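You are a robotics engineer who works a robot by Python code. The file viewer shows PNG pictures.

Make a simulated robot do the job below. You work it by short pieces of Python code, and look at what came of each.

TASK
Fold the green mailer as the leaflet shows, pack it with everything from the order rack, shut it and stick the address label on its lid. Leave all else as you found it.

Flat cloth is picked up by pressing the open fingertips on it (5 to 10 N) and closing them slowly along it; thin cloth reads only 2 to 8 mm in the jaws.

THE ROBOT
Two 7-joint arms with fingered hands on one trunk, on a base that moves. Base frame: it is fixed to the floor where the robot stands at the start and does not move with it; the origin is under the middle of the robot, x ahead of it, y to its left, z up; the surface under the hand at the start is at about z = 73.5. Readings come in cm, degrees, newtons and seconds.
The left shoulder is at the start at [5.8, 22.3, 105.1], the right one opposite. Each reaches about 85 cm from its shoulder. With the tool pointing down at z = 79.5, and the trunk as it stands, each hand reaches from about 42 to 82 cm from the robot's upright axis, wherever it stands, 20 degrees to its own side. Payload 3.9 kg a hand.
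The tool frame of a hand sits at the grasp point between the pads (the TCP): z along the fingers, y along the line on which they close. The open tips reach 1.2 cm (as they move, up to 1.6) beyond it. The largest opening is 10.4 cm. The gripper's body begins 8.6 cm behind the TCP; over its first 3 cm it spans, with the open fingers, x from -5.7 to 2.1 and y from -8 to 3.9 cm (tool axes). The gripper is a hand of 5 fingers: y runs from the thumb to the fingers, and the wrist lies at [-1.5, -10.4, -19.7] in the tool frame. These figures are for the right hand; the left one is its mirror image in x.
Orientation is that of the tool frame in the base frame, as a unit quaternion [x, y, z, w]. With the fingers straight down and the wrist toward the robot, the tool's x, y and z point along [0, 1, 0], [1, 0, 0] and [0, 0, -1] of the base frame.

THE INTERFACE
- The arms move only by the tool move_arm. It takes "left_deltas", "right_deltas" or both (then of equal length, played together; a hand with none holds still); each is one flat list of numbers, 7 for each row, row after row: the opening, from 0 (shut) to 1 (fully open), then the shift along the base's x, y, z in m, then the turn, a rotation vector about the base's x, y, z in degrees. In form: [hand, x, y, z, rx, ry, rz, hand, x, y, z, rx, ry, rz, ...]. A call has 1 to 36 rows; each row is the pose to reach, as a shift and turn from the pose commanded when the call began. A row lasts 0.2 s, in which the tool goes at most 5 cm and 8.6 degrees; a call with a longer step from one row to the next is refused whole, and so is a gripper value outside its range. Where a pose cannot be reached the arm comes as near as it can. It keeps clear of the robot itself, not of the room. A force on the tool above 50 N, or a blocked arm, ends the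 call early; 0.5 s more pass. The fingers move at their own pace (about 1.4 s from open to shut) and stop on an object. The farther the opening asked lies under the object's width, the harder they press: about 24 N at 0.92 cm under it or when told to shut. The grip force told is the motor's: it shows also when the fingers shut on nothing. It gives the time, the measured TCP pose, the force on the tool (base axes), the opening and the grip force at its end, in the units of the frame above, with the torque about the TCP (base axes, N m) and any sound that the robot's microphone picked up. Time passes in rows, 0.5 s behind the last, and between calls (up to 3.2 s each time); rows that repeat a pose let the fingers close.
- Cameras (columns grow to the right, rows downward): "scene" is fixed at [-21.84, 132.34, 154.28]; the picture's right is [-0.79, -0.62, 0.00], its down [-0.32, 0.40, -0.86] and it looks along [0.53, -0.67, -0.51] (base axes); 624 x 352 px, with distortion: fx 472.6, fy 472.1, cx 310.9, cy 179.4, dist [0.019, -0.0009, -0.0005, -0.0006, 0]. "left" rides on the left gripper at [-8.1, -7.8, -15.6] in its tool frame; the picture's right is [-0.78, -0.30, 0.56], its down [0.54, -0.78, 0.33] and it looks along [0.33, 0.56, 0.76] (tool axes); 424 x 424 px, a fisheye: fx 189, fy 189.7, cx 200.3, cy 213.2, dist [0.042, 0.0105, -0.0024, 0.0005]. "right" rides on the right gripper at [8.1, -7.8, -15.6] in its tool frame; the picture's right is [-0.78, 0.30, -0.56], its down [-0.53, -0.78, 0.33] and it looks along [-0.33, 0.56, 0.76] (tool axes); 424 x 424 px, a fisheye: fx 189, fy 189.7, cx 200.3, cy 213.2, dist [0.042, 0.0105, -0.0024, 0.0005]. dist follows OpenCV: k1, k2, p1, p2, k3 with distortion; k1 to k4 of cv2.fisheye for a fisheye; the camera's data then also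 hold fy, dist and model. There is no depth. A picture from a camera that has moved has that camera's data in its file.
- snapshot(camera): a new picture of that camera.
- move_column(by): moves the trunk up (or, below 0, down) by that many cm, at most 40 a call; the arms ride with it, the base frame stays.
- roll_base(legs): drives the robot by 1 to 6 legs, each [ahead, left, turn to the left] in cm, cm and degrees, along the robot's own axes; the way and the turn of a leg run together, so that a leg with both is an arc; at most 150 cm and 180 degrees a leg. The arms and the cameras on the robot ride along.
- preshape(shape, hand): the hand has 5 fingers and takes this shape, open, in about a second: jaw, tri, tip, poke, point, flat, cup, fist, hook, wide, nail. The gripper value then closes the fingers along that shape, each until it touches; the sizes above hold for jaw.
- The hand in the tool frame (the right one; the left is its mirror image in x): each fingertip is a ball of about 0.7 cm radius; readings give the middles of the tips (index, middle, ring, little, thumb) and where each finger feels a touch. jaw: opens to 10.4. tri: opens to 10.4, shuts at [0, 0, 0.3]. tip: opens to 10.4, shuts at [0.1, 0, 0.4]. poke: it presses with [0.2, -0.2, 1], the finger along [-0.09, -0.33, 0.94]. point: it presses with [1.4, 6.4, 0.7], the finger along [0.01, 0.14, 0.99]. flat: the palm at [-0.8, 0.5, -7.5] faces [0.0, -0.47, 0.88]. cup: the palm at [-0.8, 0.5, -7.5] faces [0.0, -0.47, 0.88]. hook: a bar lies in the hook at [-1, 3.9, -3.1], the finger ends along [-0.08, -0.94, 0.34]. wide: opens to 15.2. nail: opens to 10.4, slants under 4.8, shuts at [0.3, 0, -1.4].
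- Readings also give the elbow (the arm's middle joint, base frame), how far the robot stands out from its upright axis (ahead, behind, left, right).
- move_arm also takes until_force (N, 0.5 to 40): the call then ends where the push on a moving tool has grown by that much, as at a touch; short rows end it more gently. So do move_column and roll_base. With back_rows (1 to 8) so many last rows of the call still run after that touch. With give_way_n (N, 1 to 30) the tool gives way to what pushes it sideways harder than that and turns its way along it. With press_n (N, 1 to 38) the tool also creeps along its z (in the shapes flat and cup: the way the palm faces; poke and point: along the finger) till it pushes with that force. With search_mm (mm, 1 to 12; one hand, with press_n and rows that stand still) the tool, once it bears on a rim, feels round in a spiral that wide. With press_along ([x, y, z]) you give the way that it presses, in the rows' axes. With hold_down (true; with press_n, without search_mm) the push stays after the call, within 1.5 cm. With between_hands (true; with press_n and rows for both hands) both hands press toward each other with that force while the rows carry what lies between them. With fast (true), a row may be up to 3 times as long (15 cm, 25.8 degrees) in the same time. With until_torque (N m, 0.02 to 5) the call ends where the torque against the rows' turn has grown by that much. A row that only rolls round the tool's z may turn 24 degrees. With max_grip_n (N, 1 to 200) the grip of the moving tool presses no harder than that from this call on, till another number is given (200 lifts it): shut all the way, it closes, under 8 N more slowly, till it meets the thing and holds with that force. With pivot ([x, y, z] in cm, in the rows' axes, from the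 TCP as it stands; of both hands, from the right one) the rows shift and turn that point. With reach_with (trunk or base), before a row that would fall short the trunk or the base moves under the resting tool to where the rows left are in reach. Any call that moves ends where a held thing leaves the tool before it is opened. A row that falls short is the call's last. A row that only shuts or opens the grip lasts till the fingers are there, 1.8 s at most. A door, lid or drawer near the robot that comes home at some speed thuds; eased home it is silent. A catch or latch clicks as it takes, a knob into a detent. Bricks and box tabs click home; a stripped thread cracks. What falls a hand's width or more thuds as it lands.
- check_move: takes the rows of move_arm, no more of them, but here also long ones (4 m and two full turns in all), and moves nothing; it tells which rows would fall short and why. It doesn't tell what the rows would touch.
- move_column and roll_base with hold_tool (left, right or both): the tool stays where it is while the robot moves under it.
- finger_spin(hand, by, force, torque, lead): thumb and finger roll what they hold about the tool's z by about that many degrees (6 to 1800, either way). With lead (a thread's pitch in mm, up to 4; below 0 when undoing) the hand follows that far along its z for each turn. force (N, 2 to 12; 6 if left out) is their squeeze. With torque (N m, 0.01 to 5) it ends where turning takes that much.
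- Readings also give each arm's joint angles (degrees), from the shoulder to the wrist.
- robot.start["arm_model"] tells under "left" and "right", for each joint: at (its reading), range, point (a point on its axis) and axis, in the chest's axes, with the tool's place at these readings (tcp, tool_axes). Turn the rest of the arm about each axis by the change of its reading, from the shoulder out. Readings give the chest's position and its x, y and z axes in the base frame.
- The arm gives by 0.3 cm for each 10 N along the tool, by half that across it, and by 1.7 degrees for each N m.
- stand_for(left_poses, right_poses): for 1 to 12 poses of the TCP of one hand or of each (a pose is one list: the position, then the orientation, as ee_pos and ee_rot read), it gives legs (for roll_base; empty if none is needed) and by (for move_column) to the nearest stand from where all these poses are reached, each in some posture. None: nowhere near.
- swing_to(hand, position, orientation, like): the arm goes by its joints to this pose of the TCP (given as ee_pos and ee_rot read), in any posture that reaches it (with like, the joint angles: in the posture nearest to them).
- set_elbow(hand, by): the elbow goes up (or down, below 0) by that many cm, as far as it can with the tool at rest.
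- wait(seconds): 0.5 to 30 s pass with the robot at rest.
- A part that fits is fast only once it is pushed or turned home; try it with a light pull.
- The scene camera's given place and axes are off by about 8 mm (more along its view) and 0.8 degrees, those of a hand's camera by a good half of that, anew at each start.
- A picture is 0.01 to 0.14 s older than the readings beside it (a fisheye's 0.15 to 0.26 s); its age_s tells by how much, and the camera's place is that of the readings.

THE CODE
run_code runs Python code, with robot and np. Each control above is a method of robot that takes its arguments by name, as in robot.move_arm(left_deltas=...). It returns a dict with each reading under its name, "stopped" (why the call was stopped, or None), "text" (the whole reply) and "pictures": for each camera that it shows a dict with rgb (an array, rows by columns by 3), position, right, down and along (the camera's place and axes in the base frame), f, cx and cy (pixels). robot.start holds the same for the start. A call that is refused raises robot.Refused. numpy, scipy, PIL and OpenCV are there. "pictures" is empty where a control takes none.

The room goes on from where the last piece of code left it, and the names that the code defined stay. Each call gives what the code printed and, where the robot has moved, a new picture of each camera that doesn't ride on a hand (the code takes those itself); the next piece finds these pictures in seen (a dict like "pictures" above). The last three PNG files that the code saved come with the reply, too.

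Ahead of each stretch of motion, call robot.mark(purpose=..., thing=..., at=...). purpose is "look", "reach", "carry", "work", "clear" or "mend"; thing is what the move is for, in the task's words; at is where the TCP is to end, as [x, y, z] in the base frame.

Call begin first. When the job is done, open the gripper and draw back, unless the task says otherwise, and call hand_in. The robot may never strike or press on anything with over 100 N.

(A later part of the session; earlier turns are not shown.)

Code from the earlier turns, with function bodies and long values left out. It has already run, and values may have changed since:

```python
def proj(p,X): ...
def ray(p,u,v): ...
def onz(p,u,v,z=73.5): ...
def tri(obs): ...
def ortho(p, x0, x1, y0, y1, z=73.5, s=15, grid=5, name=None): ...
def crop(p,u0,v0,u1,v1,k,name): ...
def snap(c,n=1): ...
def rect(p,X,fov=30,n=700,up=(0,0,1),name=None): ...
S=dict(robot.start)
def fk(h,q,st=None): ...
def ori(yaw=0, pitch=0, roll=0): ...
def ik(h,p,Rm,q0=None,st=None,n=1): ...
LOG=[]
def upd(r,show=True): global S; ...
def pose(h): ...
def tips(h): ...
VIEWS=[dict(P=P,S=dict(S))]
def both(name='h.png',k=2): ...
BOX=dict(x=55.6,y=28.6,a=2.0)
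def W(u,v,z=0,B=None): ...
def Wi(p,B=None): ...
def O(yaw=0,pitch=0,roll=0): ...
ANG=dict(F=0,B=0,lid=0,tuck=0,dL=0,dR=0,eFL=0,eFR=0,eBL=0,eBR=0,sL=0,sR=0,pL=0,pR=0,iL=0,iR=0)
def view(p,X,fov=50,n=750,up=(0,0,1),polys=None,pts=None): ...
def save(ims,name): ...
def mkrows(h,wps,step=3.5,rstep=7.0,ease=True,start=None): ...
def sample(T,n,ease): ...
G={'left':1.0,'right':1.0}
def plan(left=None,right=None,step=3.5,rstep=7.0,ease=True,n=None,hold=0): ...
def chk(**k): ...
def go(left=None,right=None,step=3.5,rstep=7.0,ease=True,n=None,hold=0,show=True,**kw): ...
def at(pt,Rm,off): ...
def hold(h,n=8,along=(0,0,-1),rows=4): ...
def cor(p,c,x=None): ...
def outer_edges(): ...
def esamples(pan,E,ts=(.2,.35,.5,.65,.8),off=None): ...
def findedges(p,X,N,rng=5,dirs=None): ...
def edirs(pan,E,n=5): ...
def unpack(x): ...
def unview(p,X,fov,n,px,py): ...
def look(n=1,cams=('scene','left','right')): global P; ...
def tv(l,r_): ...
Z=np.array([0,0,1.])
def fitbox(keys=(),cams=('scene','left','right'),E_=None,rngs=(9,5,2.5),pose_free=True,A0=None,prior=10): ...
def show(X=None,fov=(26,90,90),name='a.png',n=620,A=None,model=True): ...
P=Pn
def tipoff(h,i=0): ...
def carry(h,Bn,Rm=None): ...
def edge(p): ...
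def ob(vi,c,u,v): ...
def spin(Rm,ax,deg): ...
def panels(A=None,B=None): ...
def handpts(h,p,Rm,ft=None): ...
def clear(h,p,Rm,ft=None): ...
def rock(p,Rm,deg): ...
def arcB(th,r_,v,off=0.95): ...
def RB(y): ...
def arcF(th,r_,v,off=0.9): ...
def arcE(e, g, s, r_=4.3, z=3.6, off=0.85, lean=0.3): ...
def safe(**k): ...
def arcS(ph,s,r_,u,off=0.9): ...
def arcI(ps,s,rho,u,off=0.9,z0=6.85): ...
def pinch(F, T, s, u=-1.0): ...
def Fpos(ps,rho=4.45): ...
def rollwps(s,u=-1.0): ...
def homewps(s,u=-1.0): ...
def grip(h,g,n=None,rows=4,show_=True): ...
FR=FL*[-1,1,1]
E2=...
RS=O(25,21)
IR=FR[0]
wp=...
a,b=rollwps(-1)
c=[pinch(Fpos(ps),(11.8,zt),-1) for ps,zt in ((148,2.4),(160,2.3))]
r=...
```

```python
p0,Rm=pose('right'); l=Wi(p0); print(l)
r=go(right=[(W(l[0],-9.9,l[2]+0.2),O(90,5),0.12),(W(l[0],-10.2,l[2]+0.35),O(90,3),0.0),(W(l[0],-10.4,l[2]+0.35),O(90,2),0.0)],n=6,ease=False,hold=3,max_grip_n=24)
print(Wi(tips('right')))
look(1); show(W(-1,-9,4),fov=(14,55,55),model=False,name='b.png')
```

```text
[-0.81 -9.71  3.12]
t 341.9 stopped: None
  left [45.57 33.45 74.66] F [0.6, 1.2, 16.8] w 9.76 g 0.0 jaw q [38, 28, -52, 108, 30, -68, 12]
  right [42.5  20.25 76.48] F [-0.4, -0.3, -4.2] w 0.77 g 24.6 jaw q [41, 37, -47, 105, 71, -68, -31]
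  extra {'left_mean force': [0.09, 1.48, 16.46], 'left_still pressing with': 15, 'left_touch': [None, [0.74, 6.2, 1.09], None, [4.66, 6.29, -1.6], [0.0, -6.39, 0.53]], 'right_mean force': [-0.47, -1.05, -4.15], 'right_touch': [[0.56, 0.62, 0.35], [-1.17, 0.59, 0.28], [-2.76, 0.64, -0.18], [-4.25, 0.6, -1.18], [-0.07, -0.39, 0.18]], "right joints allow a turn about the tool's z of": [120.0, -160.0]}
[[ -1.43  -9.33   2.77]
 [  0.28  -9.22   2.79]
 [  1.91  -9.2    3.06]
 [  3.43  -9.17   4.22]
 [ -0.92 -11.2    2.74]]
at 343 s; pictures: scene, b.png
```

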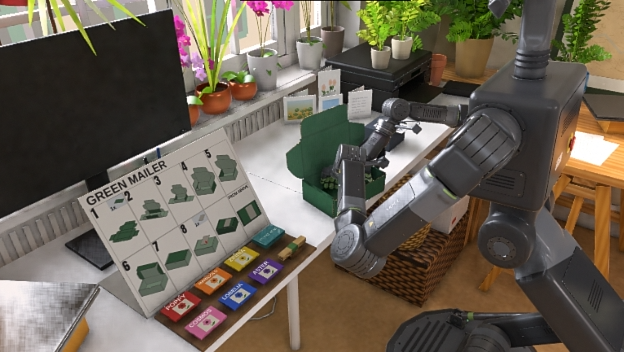

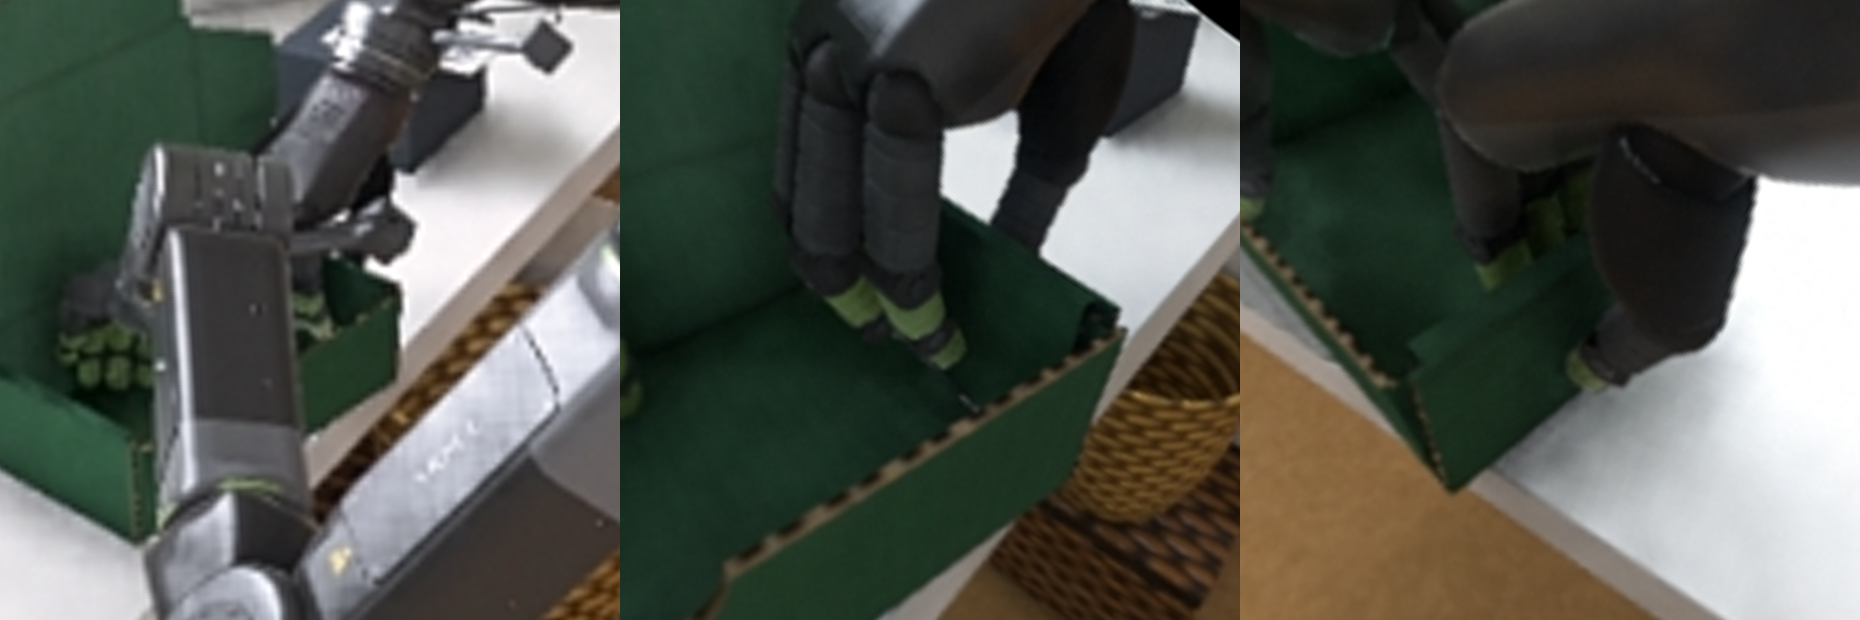

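```python
p0,Rm=pose('right')
r=go(right=[(p0-Z*0.75,Rm,0.0)],n=4,ease=False,hold=1,until_force=13)
p0,Rm=pose('right')
r=go(right=[(p0,Rm,0.12),(p0+Z*0.2,Rm,0.3)],n=4,ease=False,hold=1)
print(Wi(tips('right')))
look(2); show(W(-1,-9,4),fov=(14,55,55),model=False,name='b.png')
```

```text
t 346.0 stopped: None
  left [45.53 33.48 74.63] F [2.4, 0.5, 14.7] w 9.78 g 0.1 jaw q [38, 27, -52, 108, 30, -68, 12]
  right [42.51 20.24 76.16] F [-1.6, -0.7, 6.7] w 0.72 g 23.8 jaw q [40, 37, -47, 104, 70, -67, -32]
  extra {'left_still pressing with': 15, 'left_touch': [None, [0.67, 6.23, 1.07], None, [4.74, 6.3, -1.73], [0.02, -6.31, 0.5]], 'right_touch': [[0.43, 0.55, 0.26], [-1.26, 0.53, 0.19], [-2.78, 0.54, -0.13], [-4.28, 0.59, -1.36], [-0.08, -0.37, 0.23]], "right joints allow a turn about the tool's z of": [130.0, -160.0]}
t 350.1 stopped: None
  left [45.65 33.46 74.65] F [0.4, 1.9, 14.9] w 9.74 g 0.1 jaw q [38, 27, -52, 108, 30, -68, 12]
  right [42.53 20.31 76.12] F [0.0, -0.2, 0.2] w 3.27 g 0.1 jaw q [41, 36, -47, 105, 70, -68, -31]
  extra {'left_still pressing with': 15, 'left_touch': [None, [0.73, 6.14, 1.14], None, [4.76, 6.28, -1.67], [0.03, -6.34, 0.56]], "right joints allow a turn about the tool's z of": [130.0, -160.0]}
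[[ -1.49  -7.98   2.34]
 [  0.22  -7.96   2.45]
 [  1.91  -7.92   2.75]
 [  3.35  -7.74   3.94]
 [ -0.78 -12.47   2.31]]
at 351 s; pictures: scene, b.png
```

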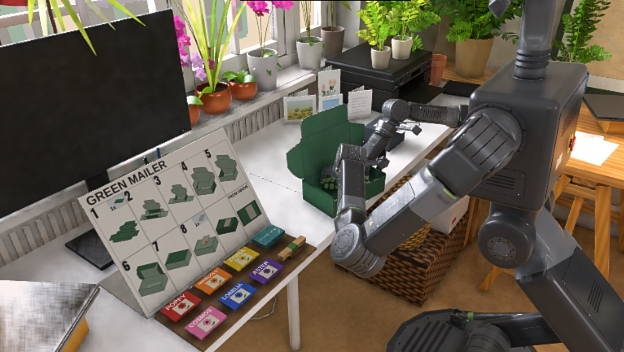

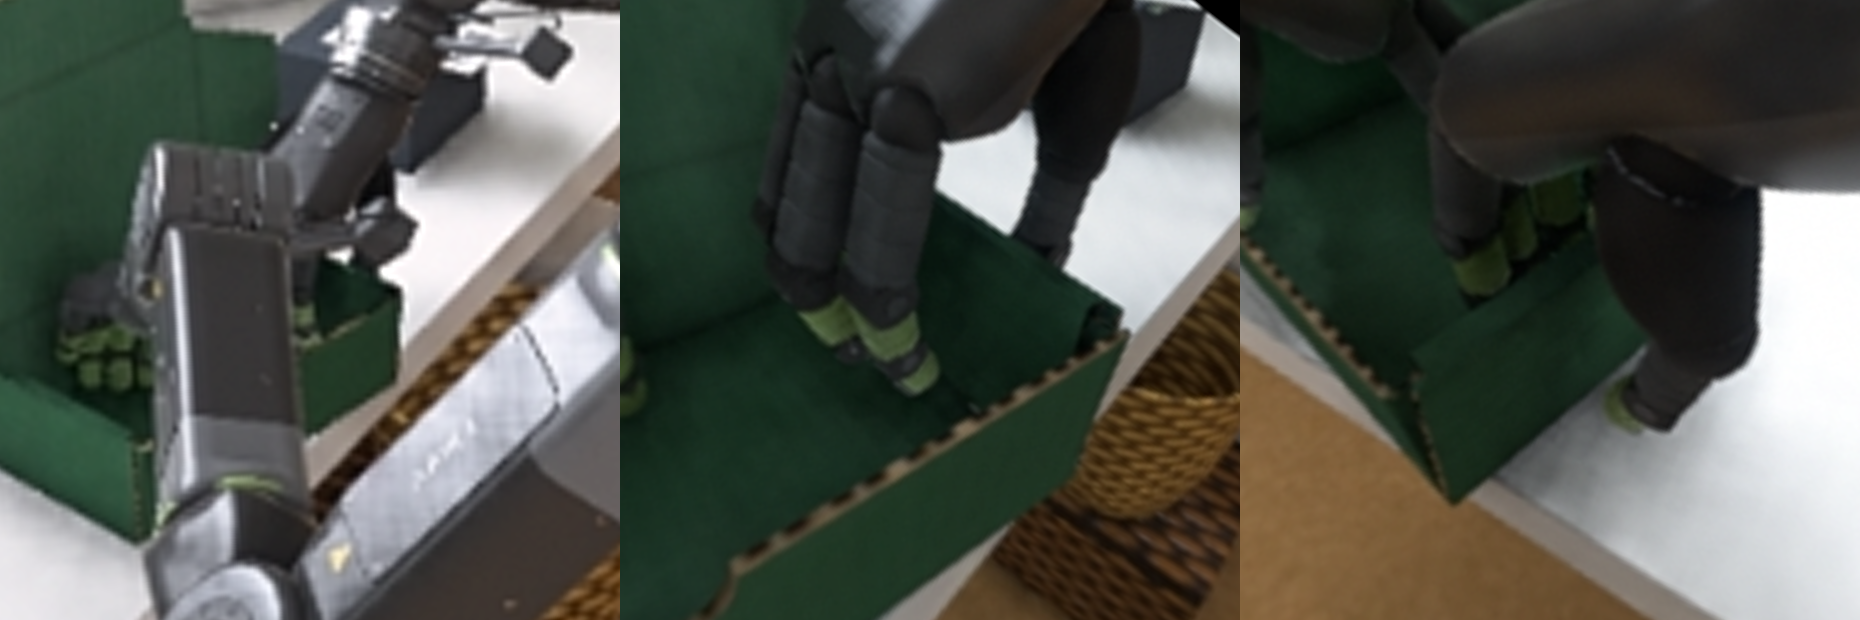

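```python
look(6)
ANG.update(sR=90,pR=90,iR=91)
def slots(): return {f'{s}{g}':np.array([W(g*2.15,s*10.05,0.28),W(g*4.95,s*10.05,0.28),W(g*4.95,s*10.45,0.28),W(g*2.15,s*10.45,0.28)]) for s in (1,-1) for g in (1,-1)}
def bright(im,g=0.55): return (255*(im/255.)**g).astype(np.uint8)
save([bright(view(P['left'],W(-2,-10,2),30)),bright(view(P['left'],W(-2,-10,2),30,polys={**panels(),**slots()}))],'a.png')
save([bright(view(P['right'],W(-5,-10,5),30)),bright(view(P['right'],W(-5,-10,5),30,polys=panels()))],'b.png')
print(LOG[-1][-500:])
```

```text
, 2.27, 0.25], [-2.81, 2.31, -0.04], [-4.25, 2.52, -1.21], [-0.08, -2.23, 0.23]]
right_joint angles: [40.7, 36.5, -47.4, 104.7, 69.9, -67.7, -31.3]
right_elbow: [21.31, -12.45, 90.71]
right joints allow a turn about the tool's z of: [130.0, -160.0]
trunk travel left (down, up): [-23.8, 15.4]
robot x, y, heading: [-0.92, 27.5, 1.7]
stands out: [54.3, 40.0, 43.5, 48.5]
chest position: [-1.2, 27.42, 112.24]
chest axes: [[0.9959, 0.0316, -0.0853], [-0.0317, 0.9995, 0.0003], [0.0853, 0.0024, 0.9964]]
at 356 s; pictures: a.png, b.png
```

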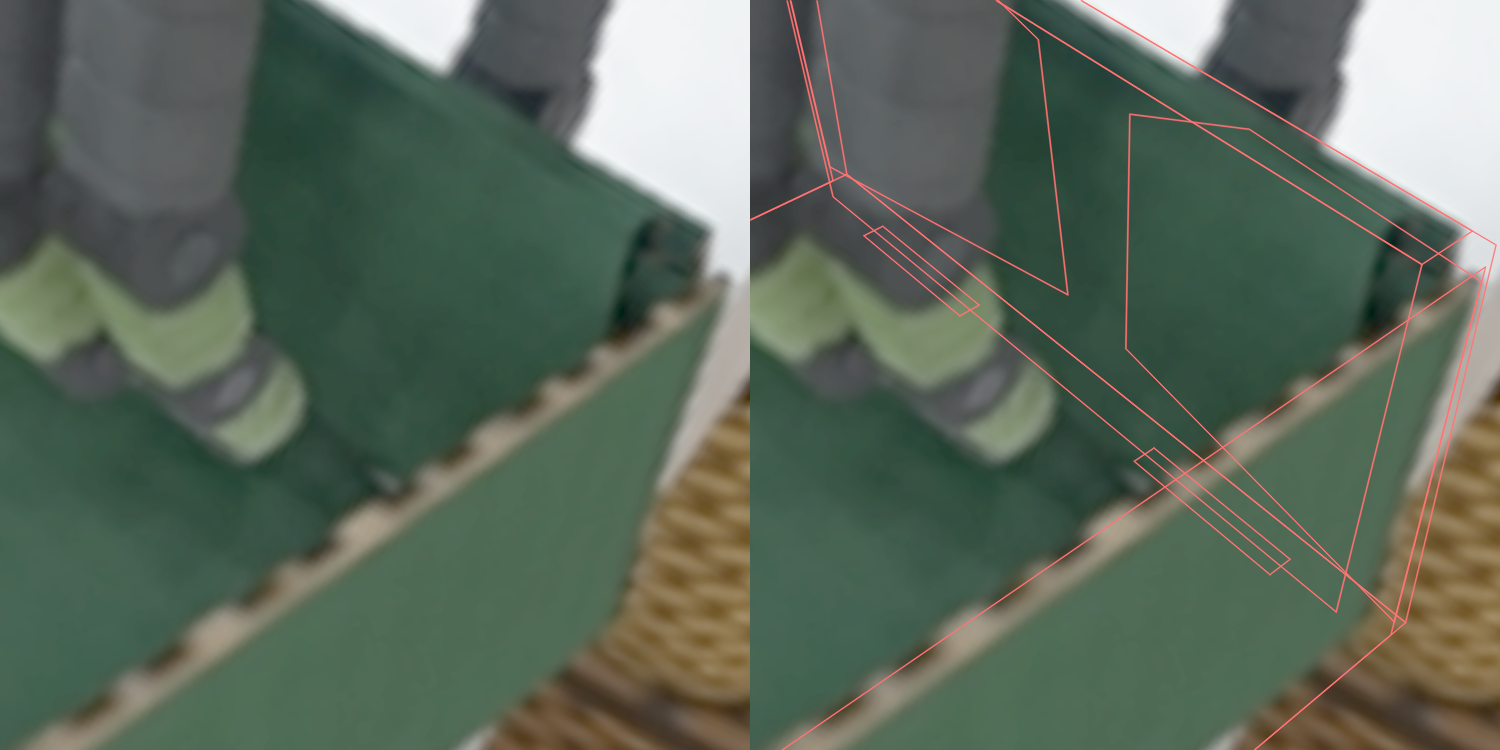

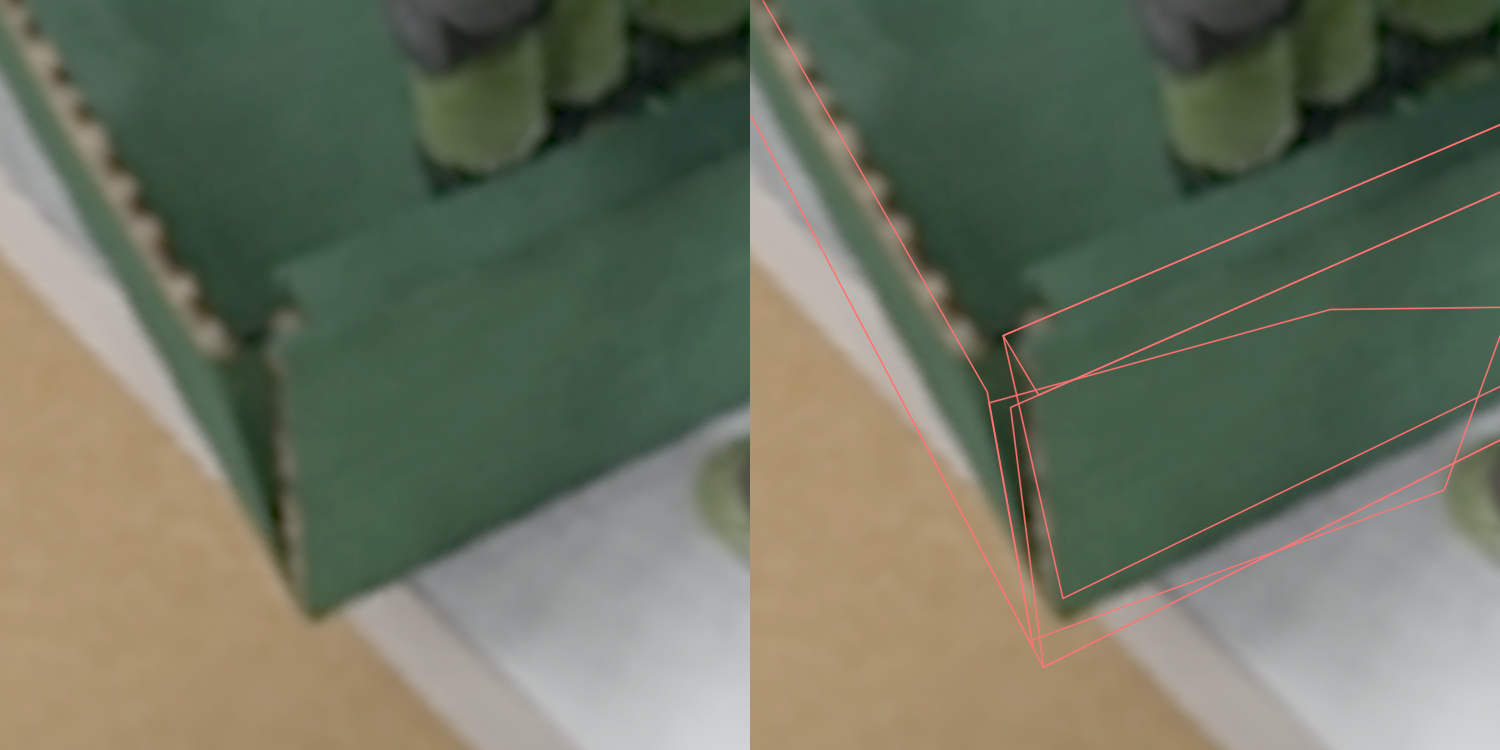

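```python
HEARD=[]
def snap(c,n=1):
    ps=[]
    for i in range(n):
        r=robot.snapshot(camera=c); ps.append(r['pictures'][c])
        if 'heard' in r: HEARD.append((r.get('time_s'),r['heard'])); print('HEARD in snapshot',r['heard'])
    p=dict(ps[-1]); p['rgb']=np.mean([q['rgb'].astype(float) for q in ps],0).round().astype(np.uint8); return p
print(list(robot.snapshot(camera='left').keys()))
print([(i,v['S']['time_s']) for i,v in enumerate(VIEWS)][-14:])
vs=[v for v in VIEWS if v['S']['time_s'] in (273.1,278.2,290.6)]
save([bright(view(v['P']['right'],W(-1,10,1.5,v['BOX']),25,600),0.45) for v in vs[:3]],'a.png')
vs=[v for v in VIEWS if v['S']['time_s'] in (341.9,350.1)]
save([bright(view(v['P']['left'],W(-1,-9.8,1.5,v['BOX']),25,600),0.45) for v in vs[:3]],'b.png')
```

```text
['stopped', 'text', 'taken', 'pictures']
[(50, 268.4), (51, 273.1), (52, 278.2), (53, 290.6), (54, 299.6), (55, 301.9), (56, 310.7), (57, 320.8), (58, 325.4), (59, 328.9), (60, 337.0), (61, 341.9), (62, 350.1), (63, 350.1)]
at 358 s; pictures: a.png, b.png
```

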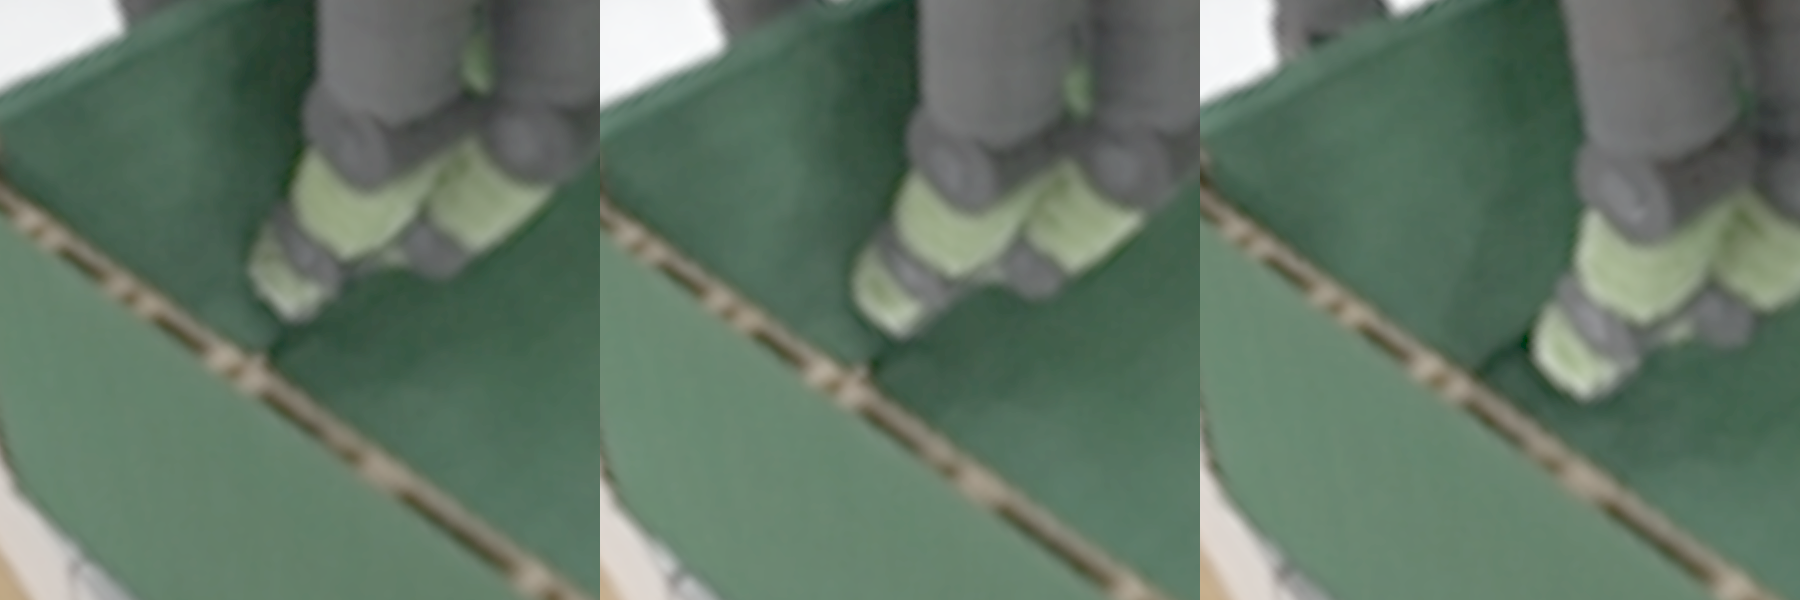

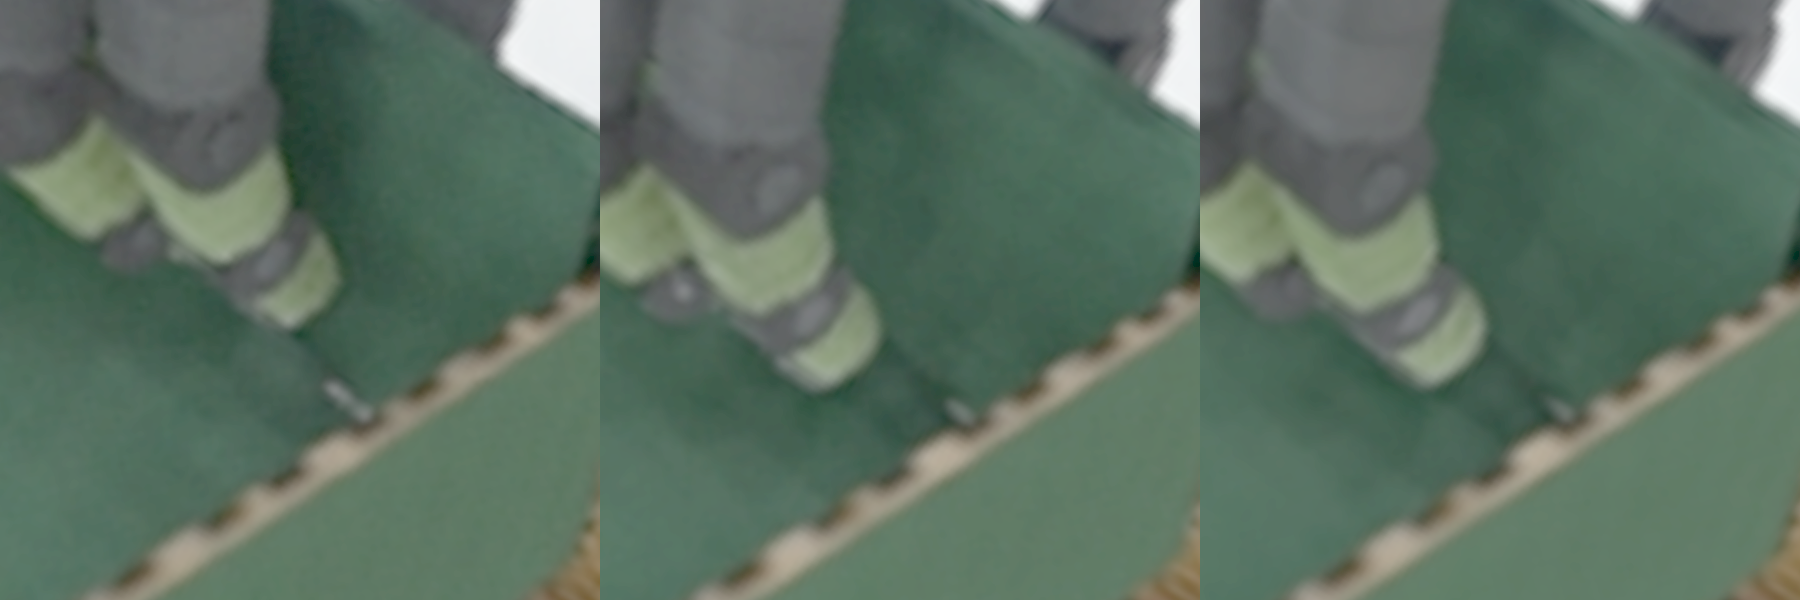

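```python
r=upd(robot.wait(seconds=1.0))
look(4)
E3=[('tuck',1),('tuck',4),('tuck',7)]+[('d'+n,i) for n in 'LR' for i in (1,2,3,4)]+[('sL',0),('sR',0),('F',0),('sL',1),('sR',3),('sL',3)][:3]
A,B=fitbox(['B'],E_=E3,rngs=(6,4,2.5)); print(B)
BOX.update(B)
save([bright(view(P['left'],W(-2,-10,2),35,polys={**panels(),**slots()})),bright(view(P['right'],W(-2,-10,3),55,polys=panels()))],'a.png')
```

```text
t 361.0 stopped: None
  left [45.62 33.48 74.65] F [-0.6, 1.8, 15.2] w 9.75 g 0.0 jaw q [38, 27, -52, 108, 30, -68, 12]
  right [42.57 20.36 76.17] F [-0.7, 0.2, 0.3] w 3.27 g 0.1 jaw q [41, 37, -47, 105, 70, -68, -31]
  extra {'left_mean force': [-1.22, 1.43, 15.47], 'left_still pressing with': 15, 'left_touch': [None, [0.74, 6.19, 1.04], None, [4.72, 6.35, -1.7], [0.01, -6.27, 0.5]], 'right_mean force': [0.04, 0.01, 0.11]}
fit [ 45.75  30.24 -11.28  83.87] [('scene', 43), ('left', 7), ('right', 4)] rms 0.95
{'x': np.float64(45.751702436199665), 'y': np.float64(30.23732746486933), 'a': np.float64(-11.281464765682555), 'z': 0.25}
at 363 s; pictures: scene, a.png
```

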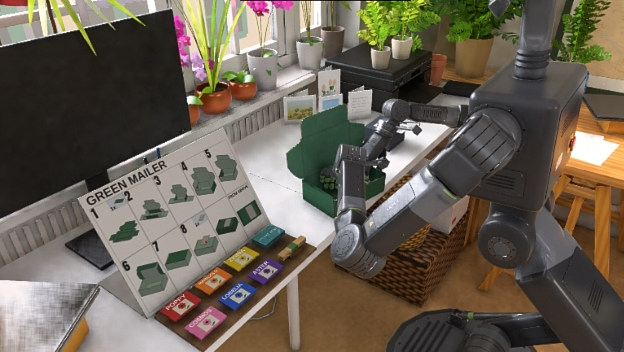

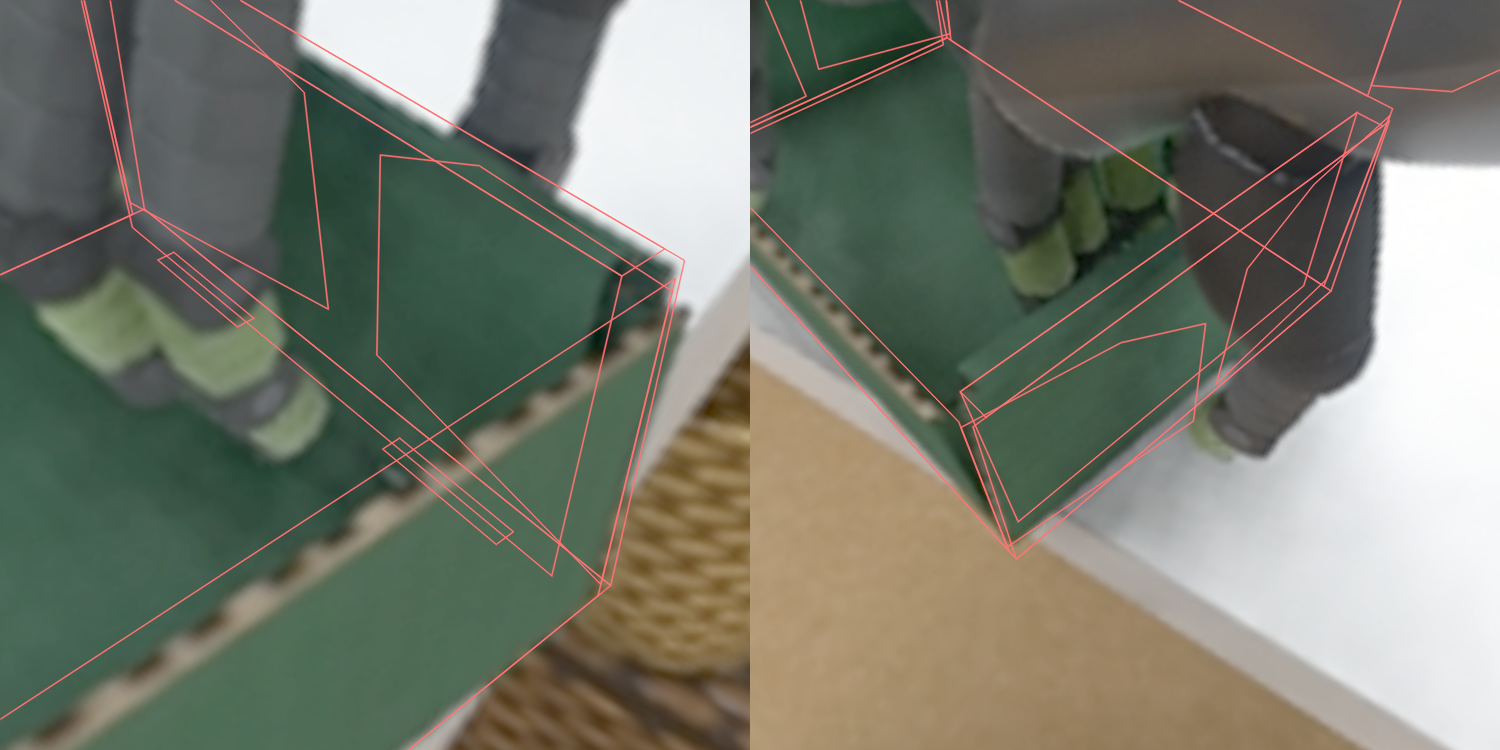

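```python
robot.mark(purpose='work',thing='ease the right side wall so its tabs drop into the slots',at=list(W(-0.9,-12,6.3)))
p0,Rm=pose('right'); l=Wi(p0); print(l,Wi(tips('right'))[:2])
r=go(right=[(W(l[0],-10.3,6.2),Rm,0.3)],step=1.5,show=False)
print(Wi(tips('right'))[:2])
r=go(right=[(W(l[0],-12.0,6.2),Rm,0.3)],step=0.3,until_force=5,hold=2)
print(Wi(tips('right'))[:2])
look(3)
save([bright(view(P['left'],W(-2,-10,2),35)),bright(view(P['right'],W(-2,-10,3),55,polys=panels()))],'a.png')
```

```text
[ -1.19 -10.31   2.67] [[-1.79 -8.04  2.39]
 [-0.07 -8.03  2.5 ]]
[[-1.92 -8.34  6.01]
 [-0.2  -8.33  6.12]]
t 366.6 stopped: None
  left [45.69 33.41 74.6 ] F [2.0, -1.4, 15.4] w 9.79 g 0.0 jaw q [38, 27, -52, 108, 31, -68, 11]
  right [42.32 19.1  79.71] F [-0.5, 2.3, 0.2] w 3.16 g 0.0 jaw q [43, 39, -45, 108, 73, -71, -29]
  extra {'left_mean force': [1.64, 0.74, 15.62], 'left_still pressing with': 15, 'left_touch': [None, [0.8, 6.48, 1.12], None, [4.75, 6.15, -1.59], [-0.26, -6.18, 0.56]], 'right_mean force': [-0.38, 2.56, -0.35], 'right_touch': [[0.61, 1.67, 0.39], [-1.18, 1.66, 0.4], [-2.71, 1.72, -0.04], None, None], "right joints allow a turn about the tool's z of": [120.0, -170.0]}
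[[-1.79 -9.32  5.92]
 [-0.04 -9.31  5.86]]
at 368 s; pictures: scene, a.png
```

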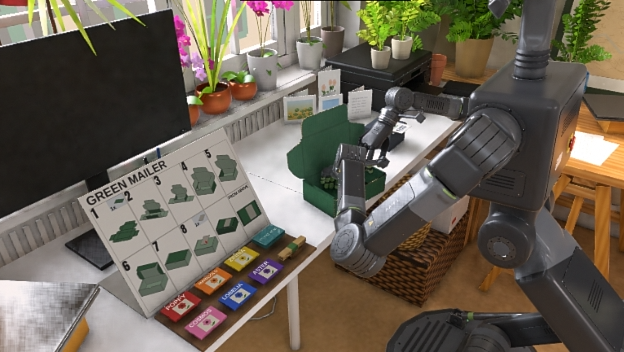

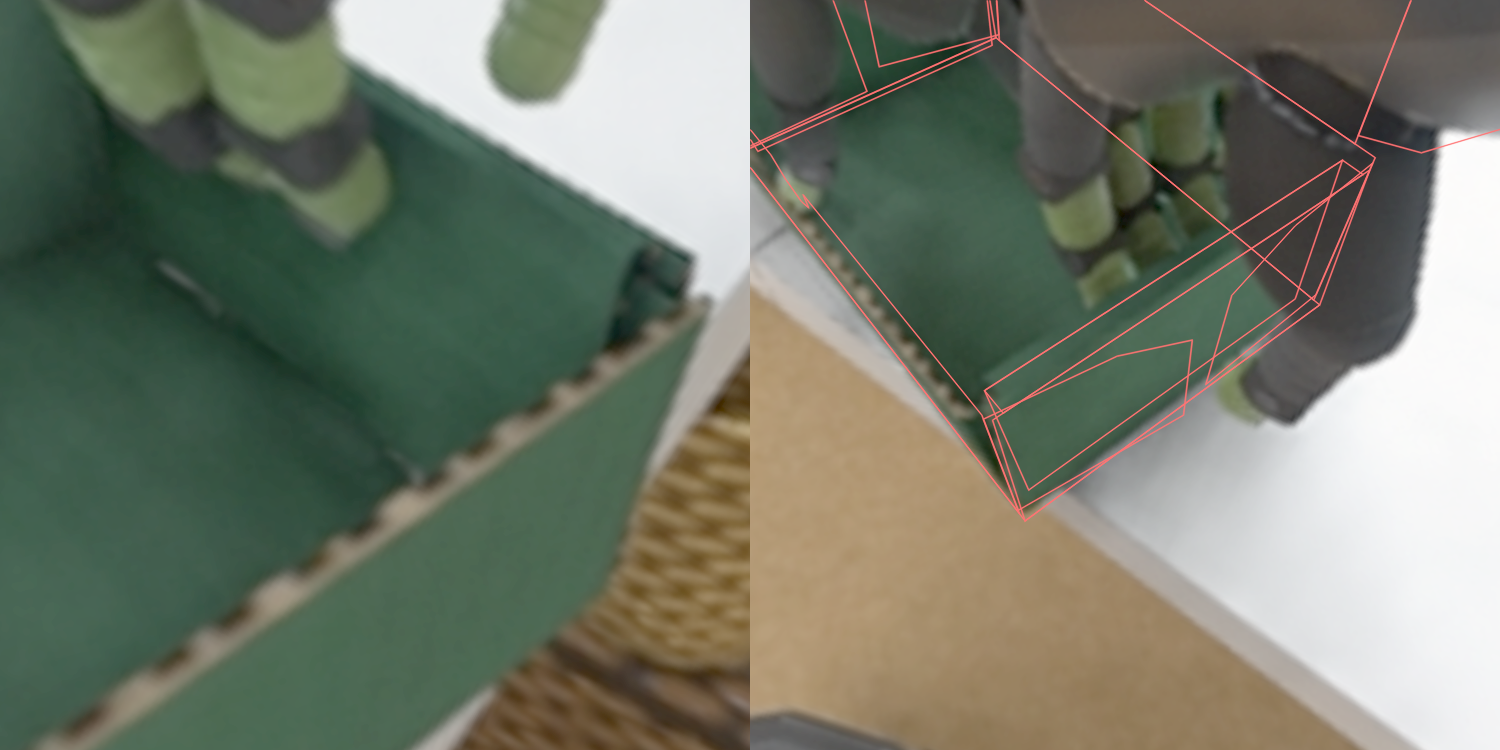

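```python
look(1)
show(W(0,-9,1),fov=(26,80,80))
```

```text
at 369 s; pictures: a.png
```

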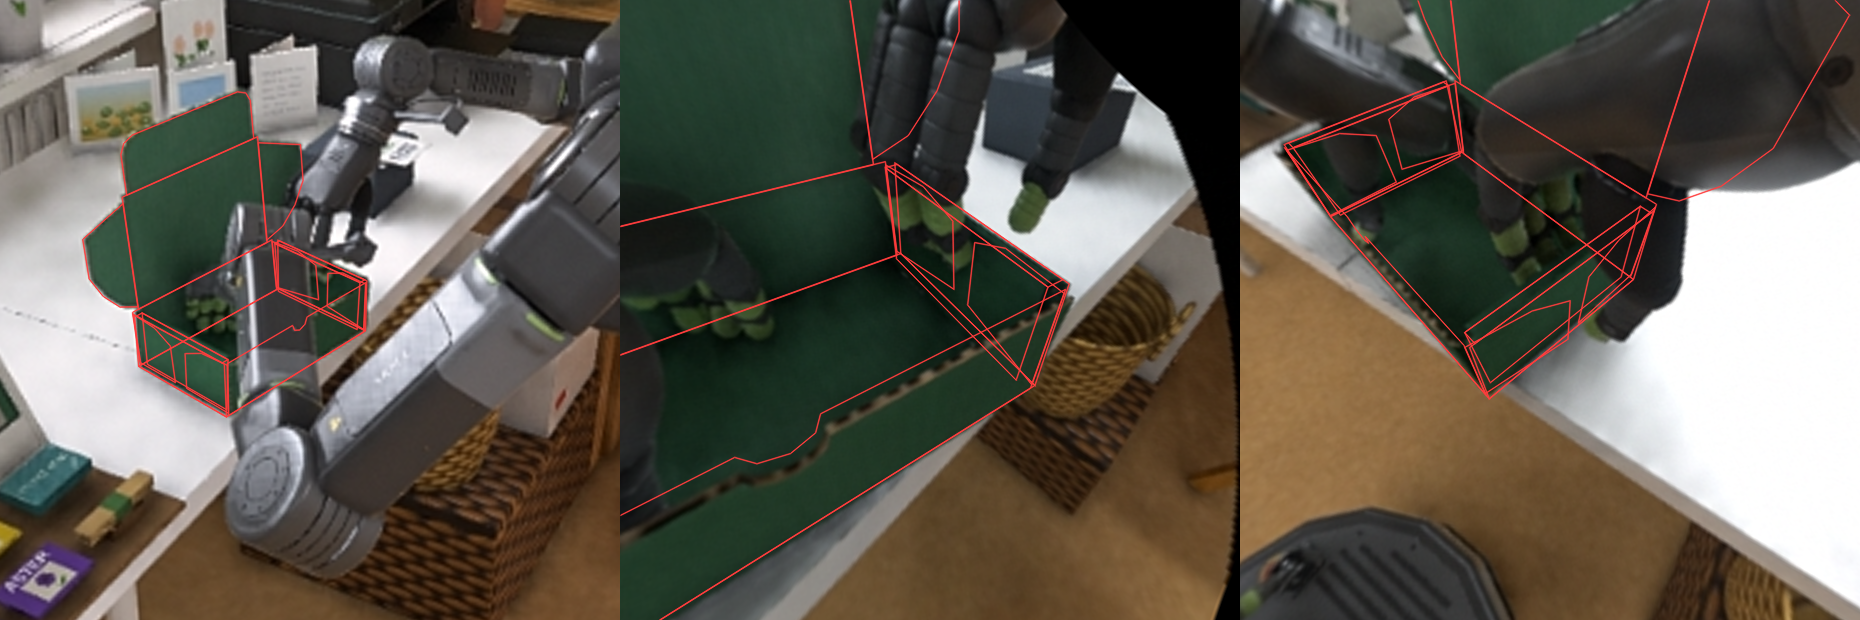

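```python
look(3)
a=bright(view(P['left'],W(0,-10,2),45,900),0.5)
b=bright(view(P['left'],W(0,-10,2),45,900,polys=slots()),0.5)
save([a,b],'a.png')
a=bright(view(P['right'],W(-1,0,2),80,900),0.5)
b=bright(view(P['scene'],W(0,0,2),14,900),0.6)
save([a,b],'b.png')
print([np.round(Wi(t),2) for t in tips('right')]); print([np.round(Wi(t),2) for t in tips('left')])
print(S['right_wrist_force'],S['left_wrist_force'],S.get('right_touch'))
print(LOG[-1])
```

```text
[array([-1.79, -9.32,  5.92]), array([-0.04, -9.31,  5.86]), array([ 1.48, -9.2 ,  6.35]), array([ 3.05, -9.1 ,  7.51]), array([ -1.22, -13.98,   5.82])]
[array([ 4.04, -0.41,  0.97]), array([5.18, 0.9 , 1.01]), array([5.95, 2.41, 1.58]), array([6.11, 3.71, 3.49]), array([-5.49,  6.03,  0.75])]
[-0.5, 2.3, 0.2] [2.0, -1.4, 15.4] [[0.61, 1.67, 0.39], [-1.18, 1.66, 0.4], [-2.71, 1.72, -0.04], None, None]
time_s: 366.6
left_ee_pos: [45.69, 33.41, 74.6]
left_ee_rot: [0.913, 0.404, 0.05, -0.005]
left_wrist_force: [2.0, -1.4, 15.4]
left_mean force: [1.64, 0.74, 15.62]
left_still pressing with: 15
left_ft_torque: [-0.12, -0.29, -0.15]
left_width: 9.79
left_grasp_force: 0.0
left_shape: jaw
left_fingertips: [[-0.6, 5.85, 0.26], [1.11, 6.15, 0.39], [2.85, 6.05, -0.02], [4.22, 5.57, -1.82], [0.01, -5.64, 0.18]]
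left_touch: [-, [0.8, 6.48, 1.12], -, [4.75, 6.15, -1.59], [-0.26, -6.18, 0.56]]
left_joint angles: [38.1, 27.4, -52.0, 107.8, 30.8, -68.0, 11.4]
left_elbow: [19.34, 64.02, 87.67]
right_ee_pos: [42.32, 19.1, 79.71]
right_ee_rot: [0.097, 0.995, 0.016, 0.003]
right_wrist_force: [-0.5, 2.3, 0.2]
right_mean force: [-0.38, 2.56, -0.35]
right_ft_torque: [0.01, -0.03, 0.0]
right_width: 3.16
right_grasp_force: 0.0
right_shape: jaw
right_fingertips: [[0.6, 2.26, 0.36], [-1.15, 2.27, 0.43], [-2.67, 2.39, -0.05], [-4.25, 2.52, -1.21], [0.04, -2.4, 0.31]]
right_touch: [[0.61, 1.67, 0.39], [-1.18, 1.66, 0.4], [-2.71, 1.72, -0.04], -, -]
right_joint angles: [42.9, 39.0, -45.1, 108.3, 73.1, -71.2, -29.2]
right_elbow: [21.57, -13.84, 92.14]
right joints allow a turn about the tool's z of: [120.0, -170.0]
trunk travel left (down, up): [-23.8, 15.4]
robot x, y, heading: [-0.92, 27.51, 1.7]
stands out: [54.2, 40.0, 43.5, 49.8]
chest position: [-1.19, 27.44, 112.24]
chest axes: [[0.9958, 0.0316, -0.0855], [-0.0317, 0.9995, 0.0002], [0.0855, 0.0025, 0.9963]]
at 369 s; pictures: a.png, b.png
```

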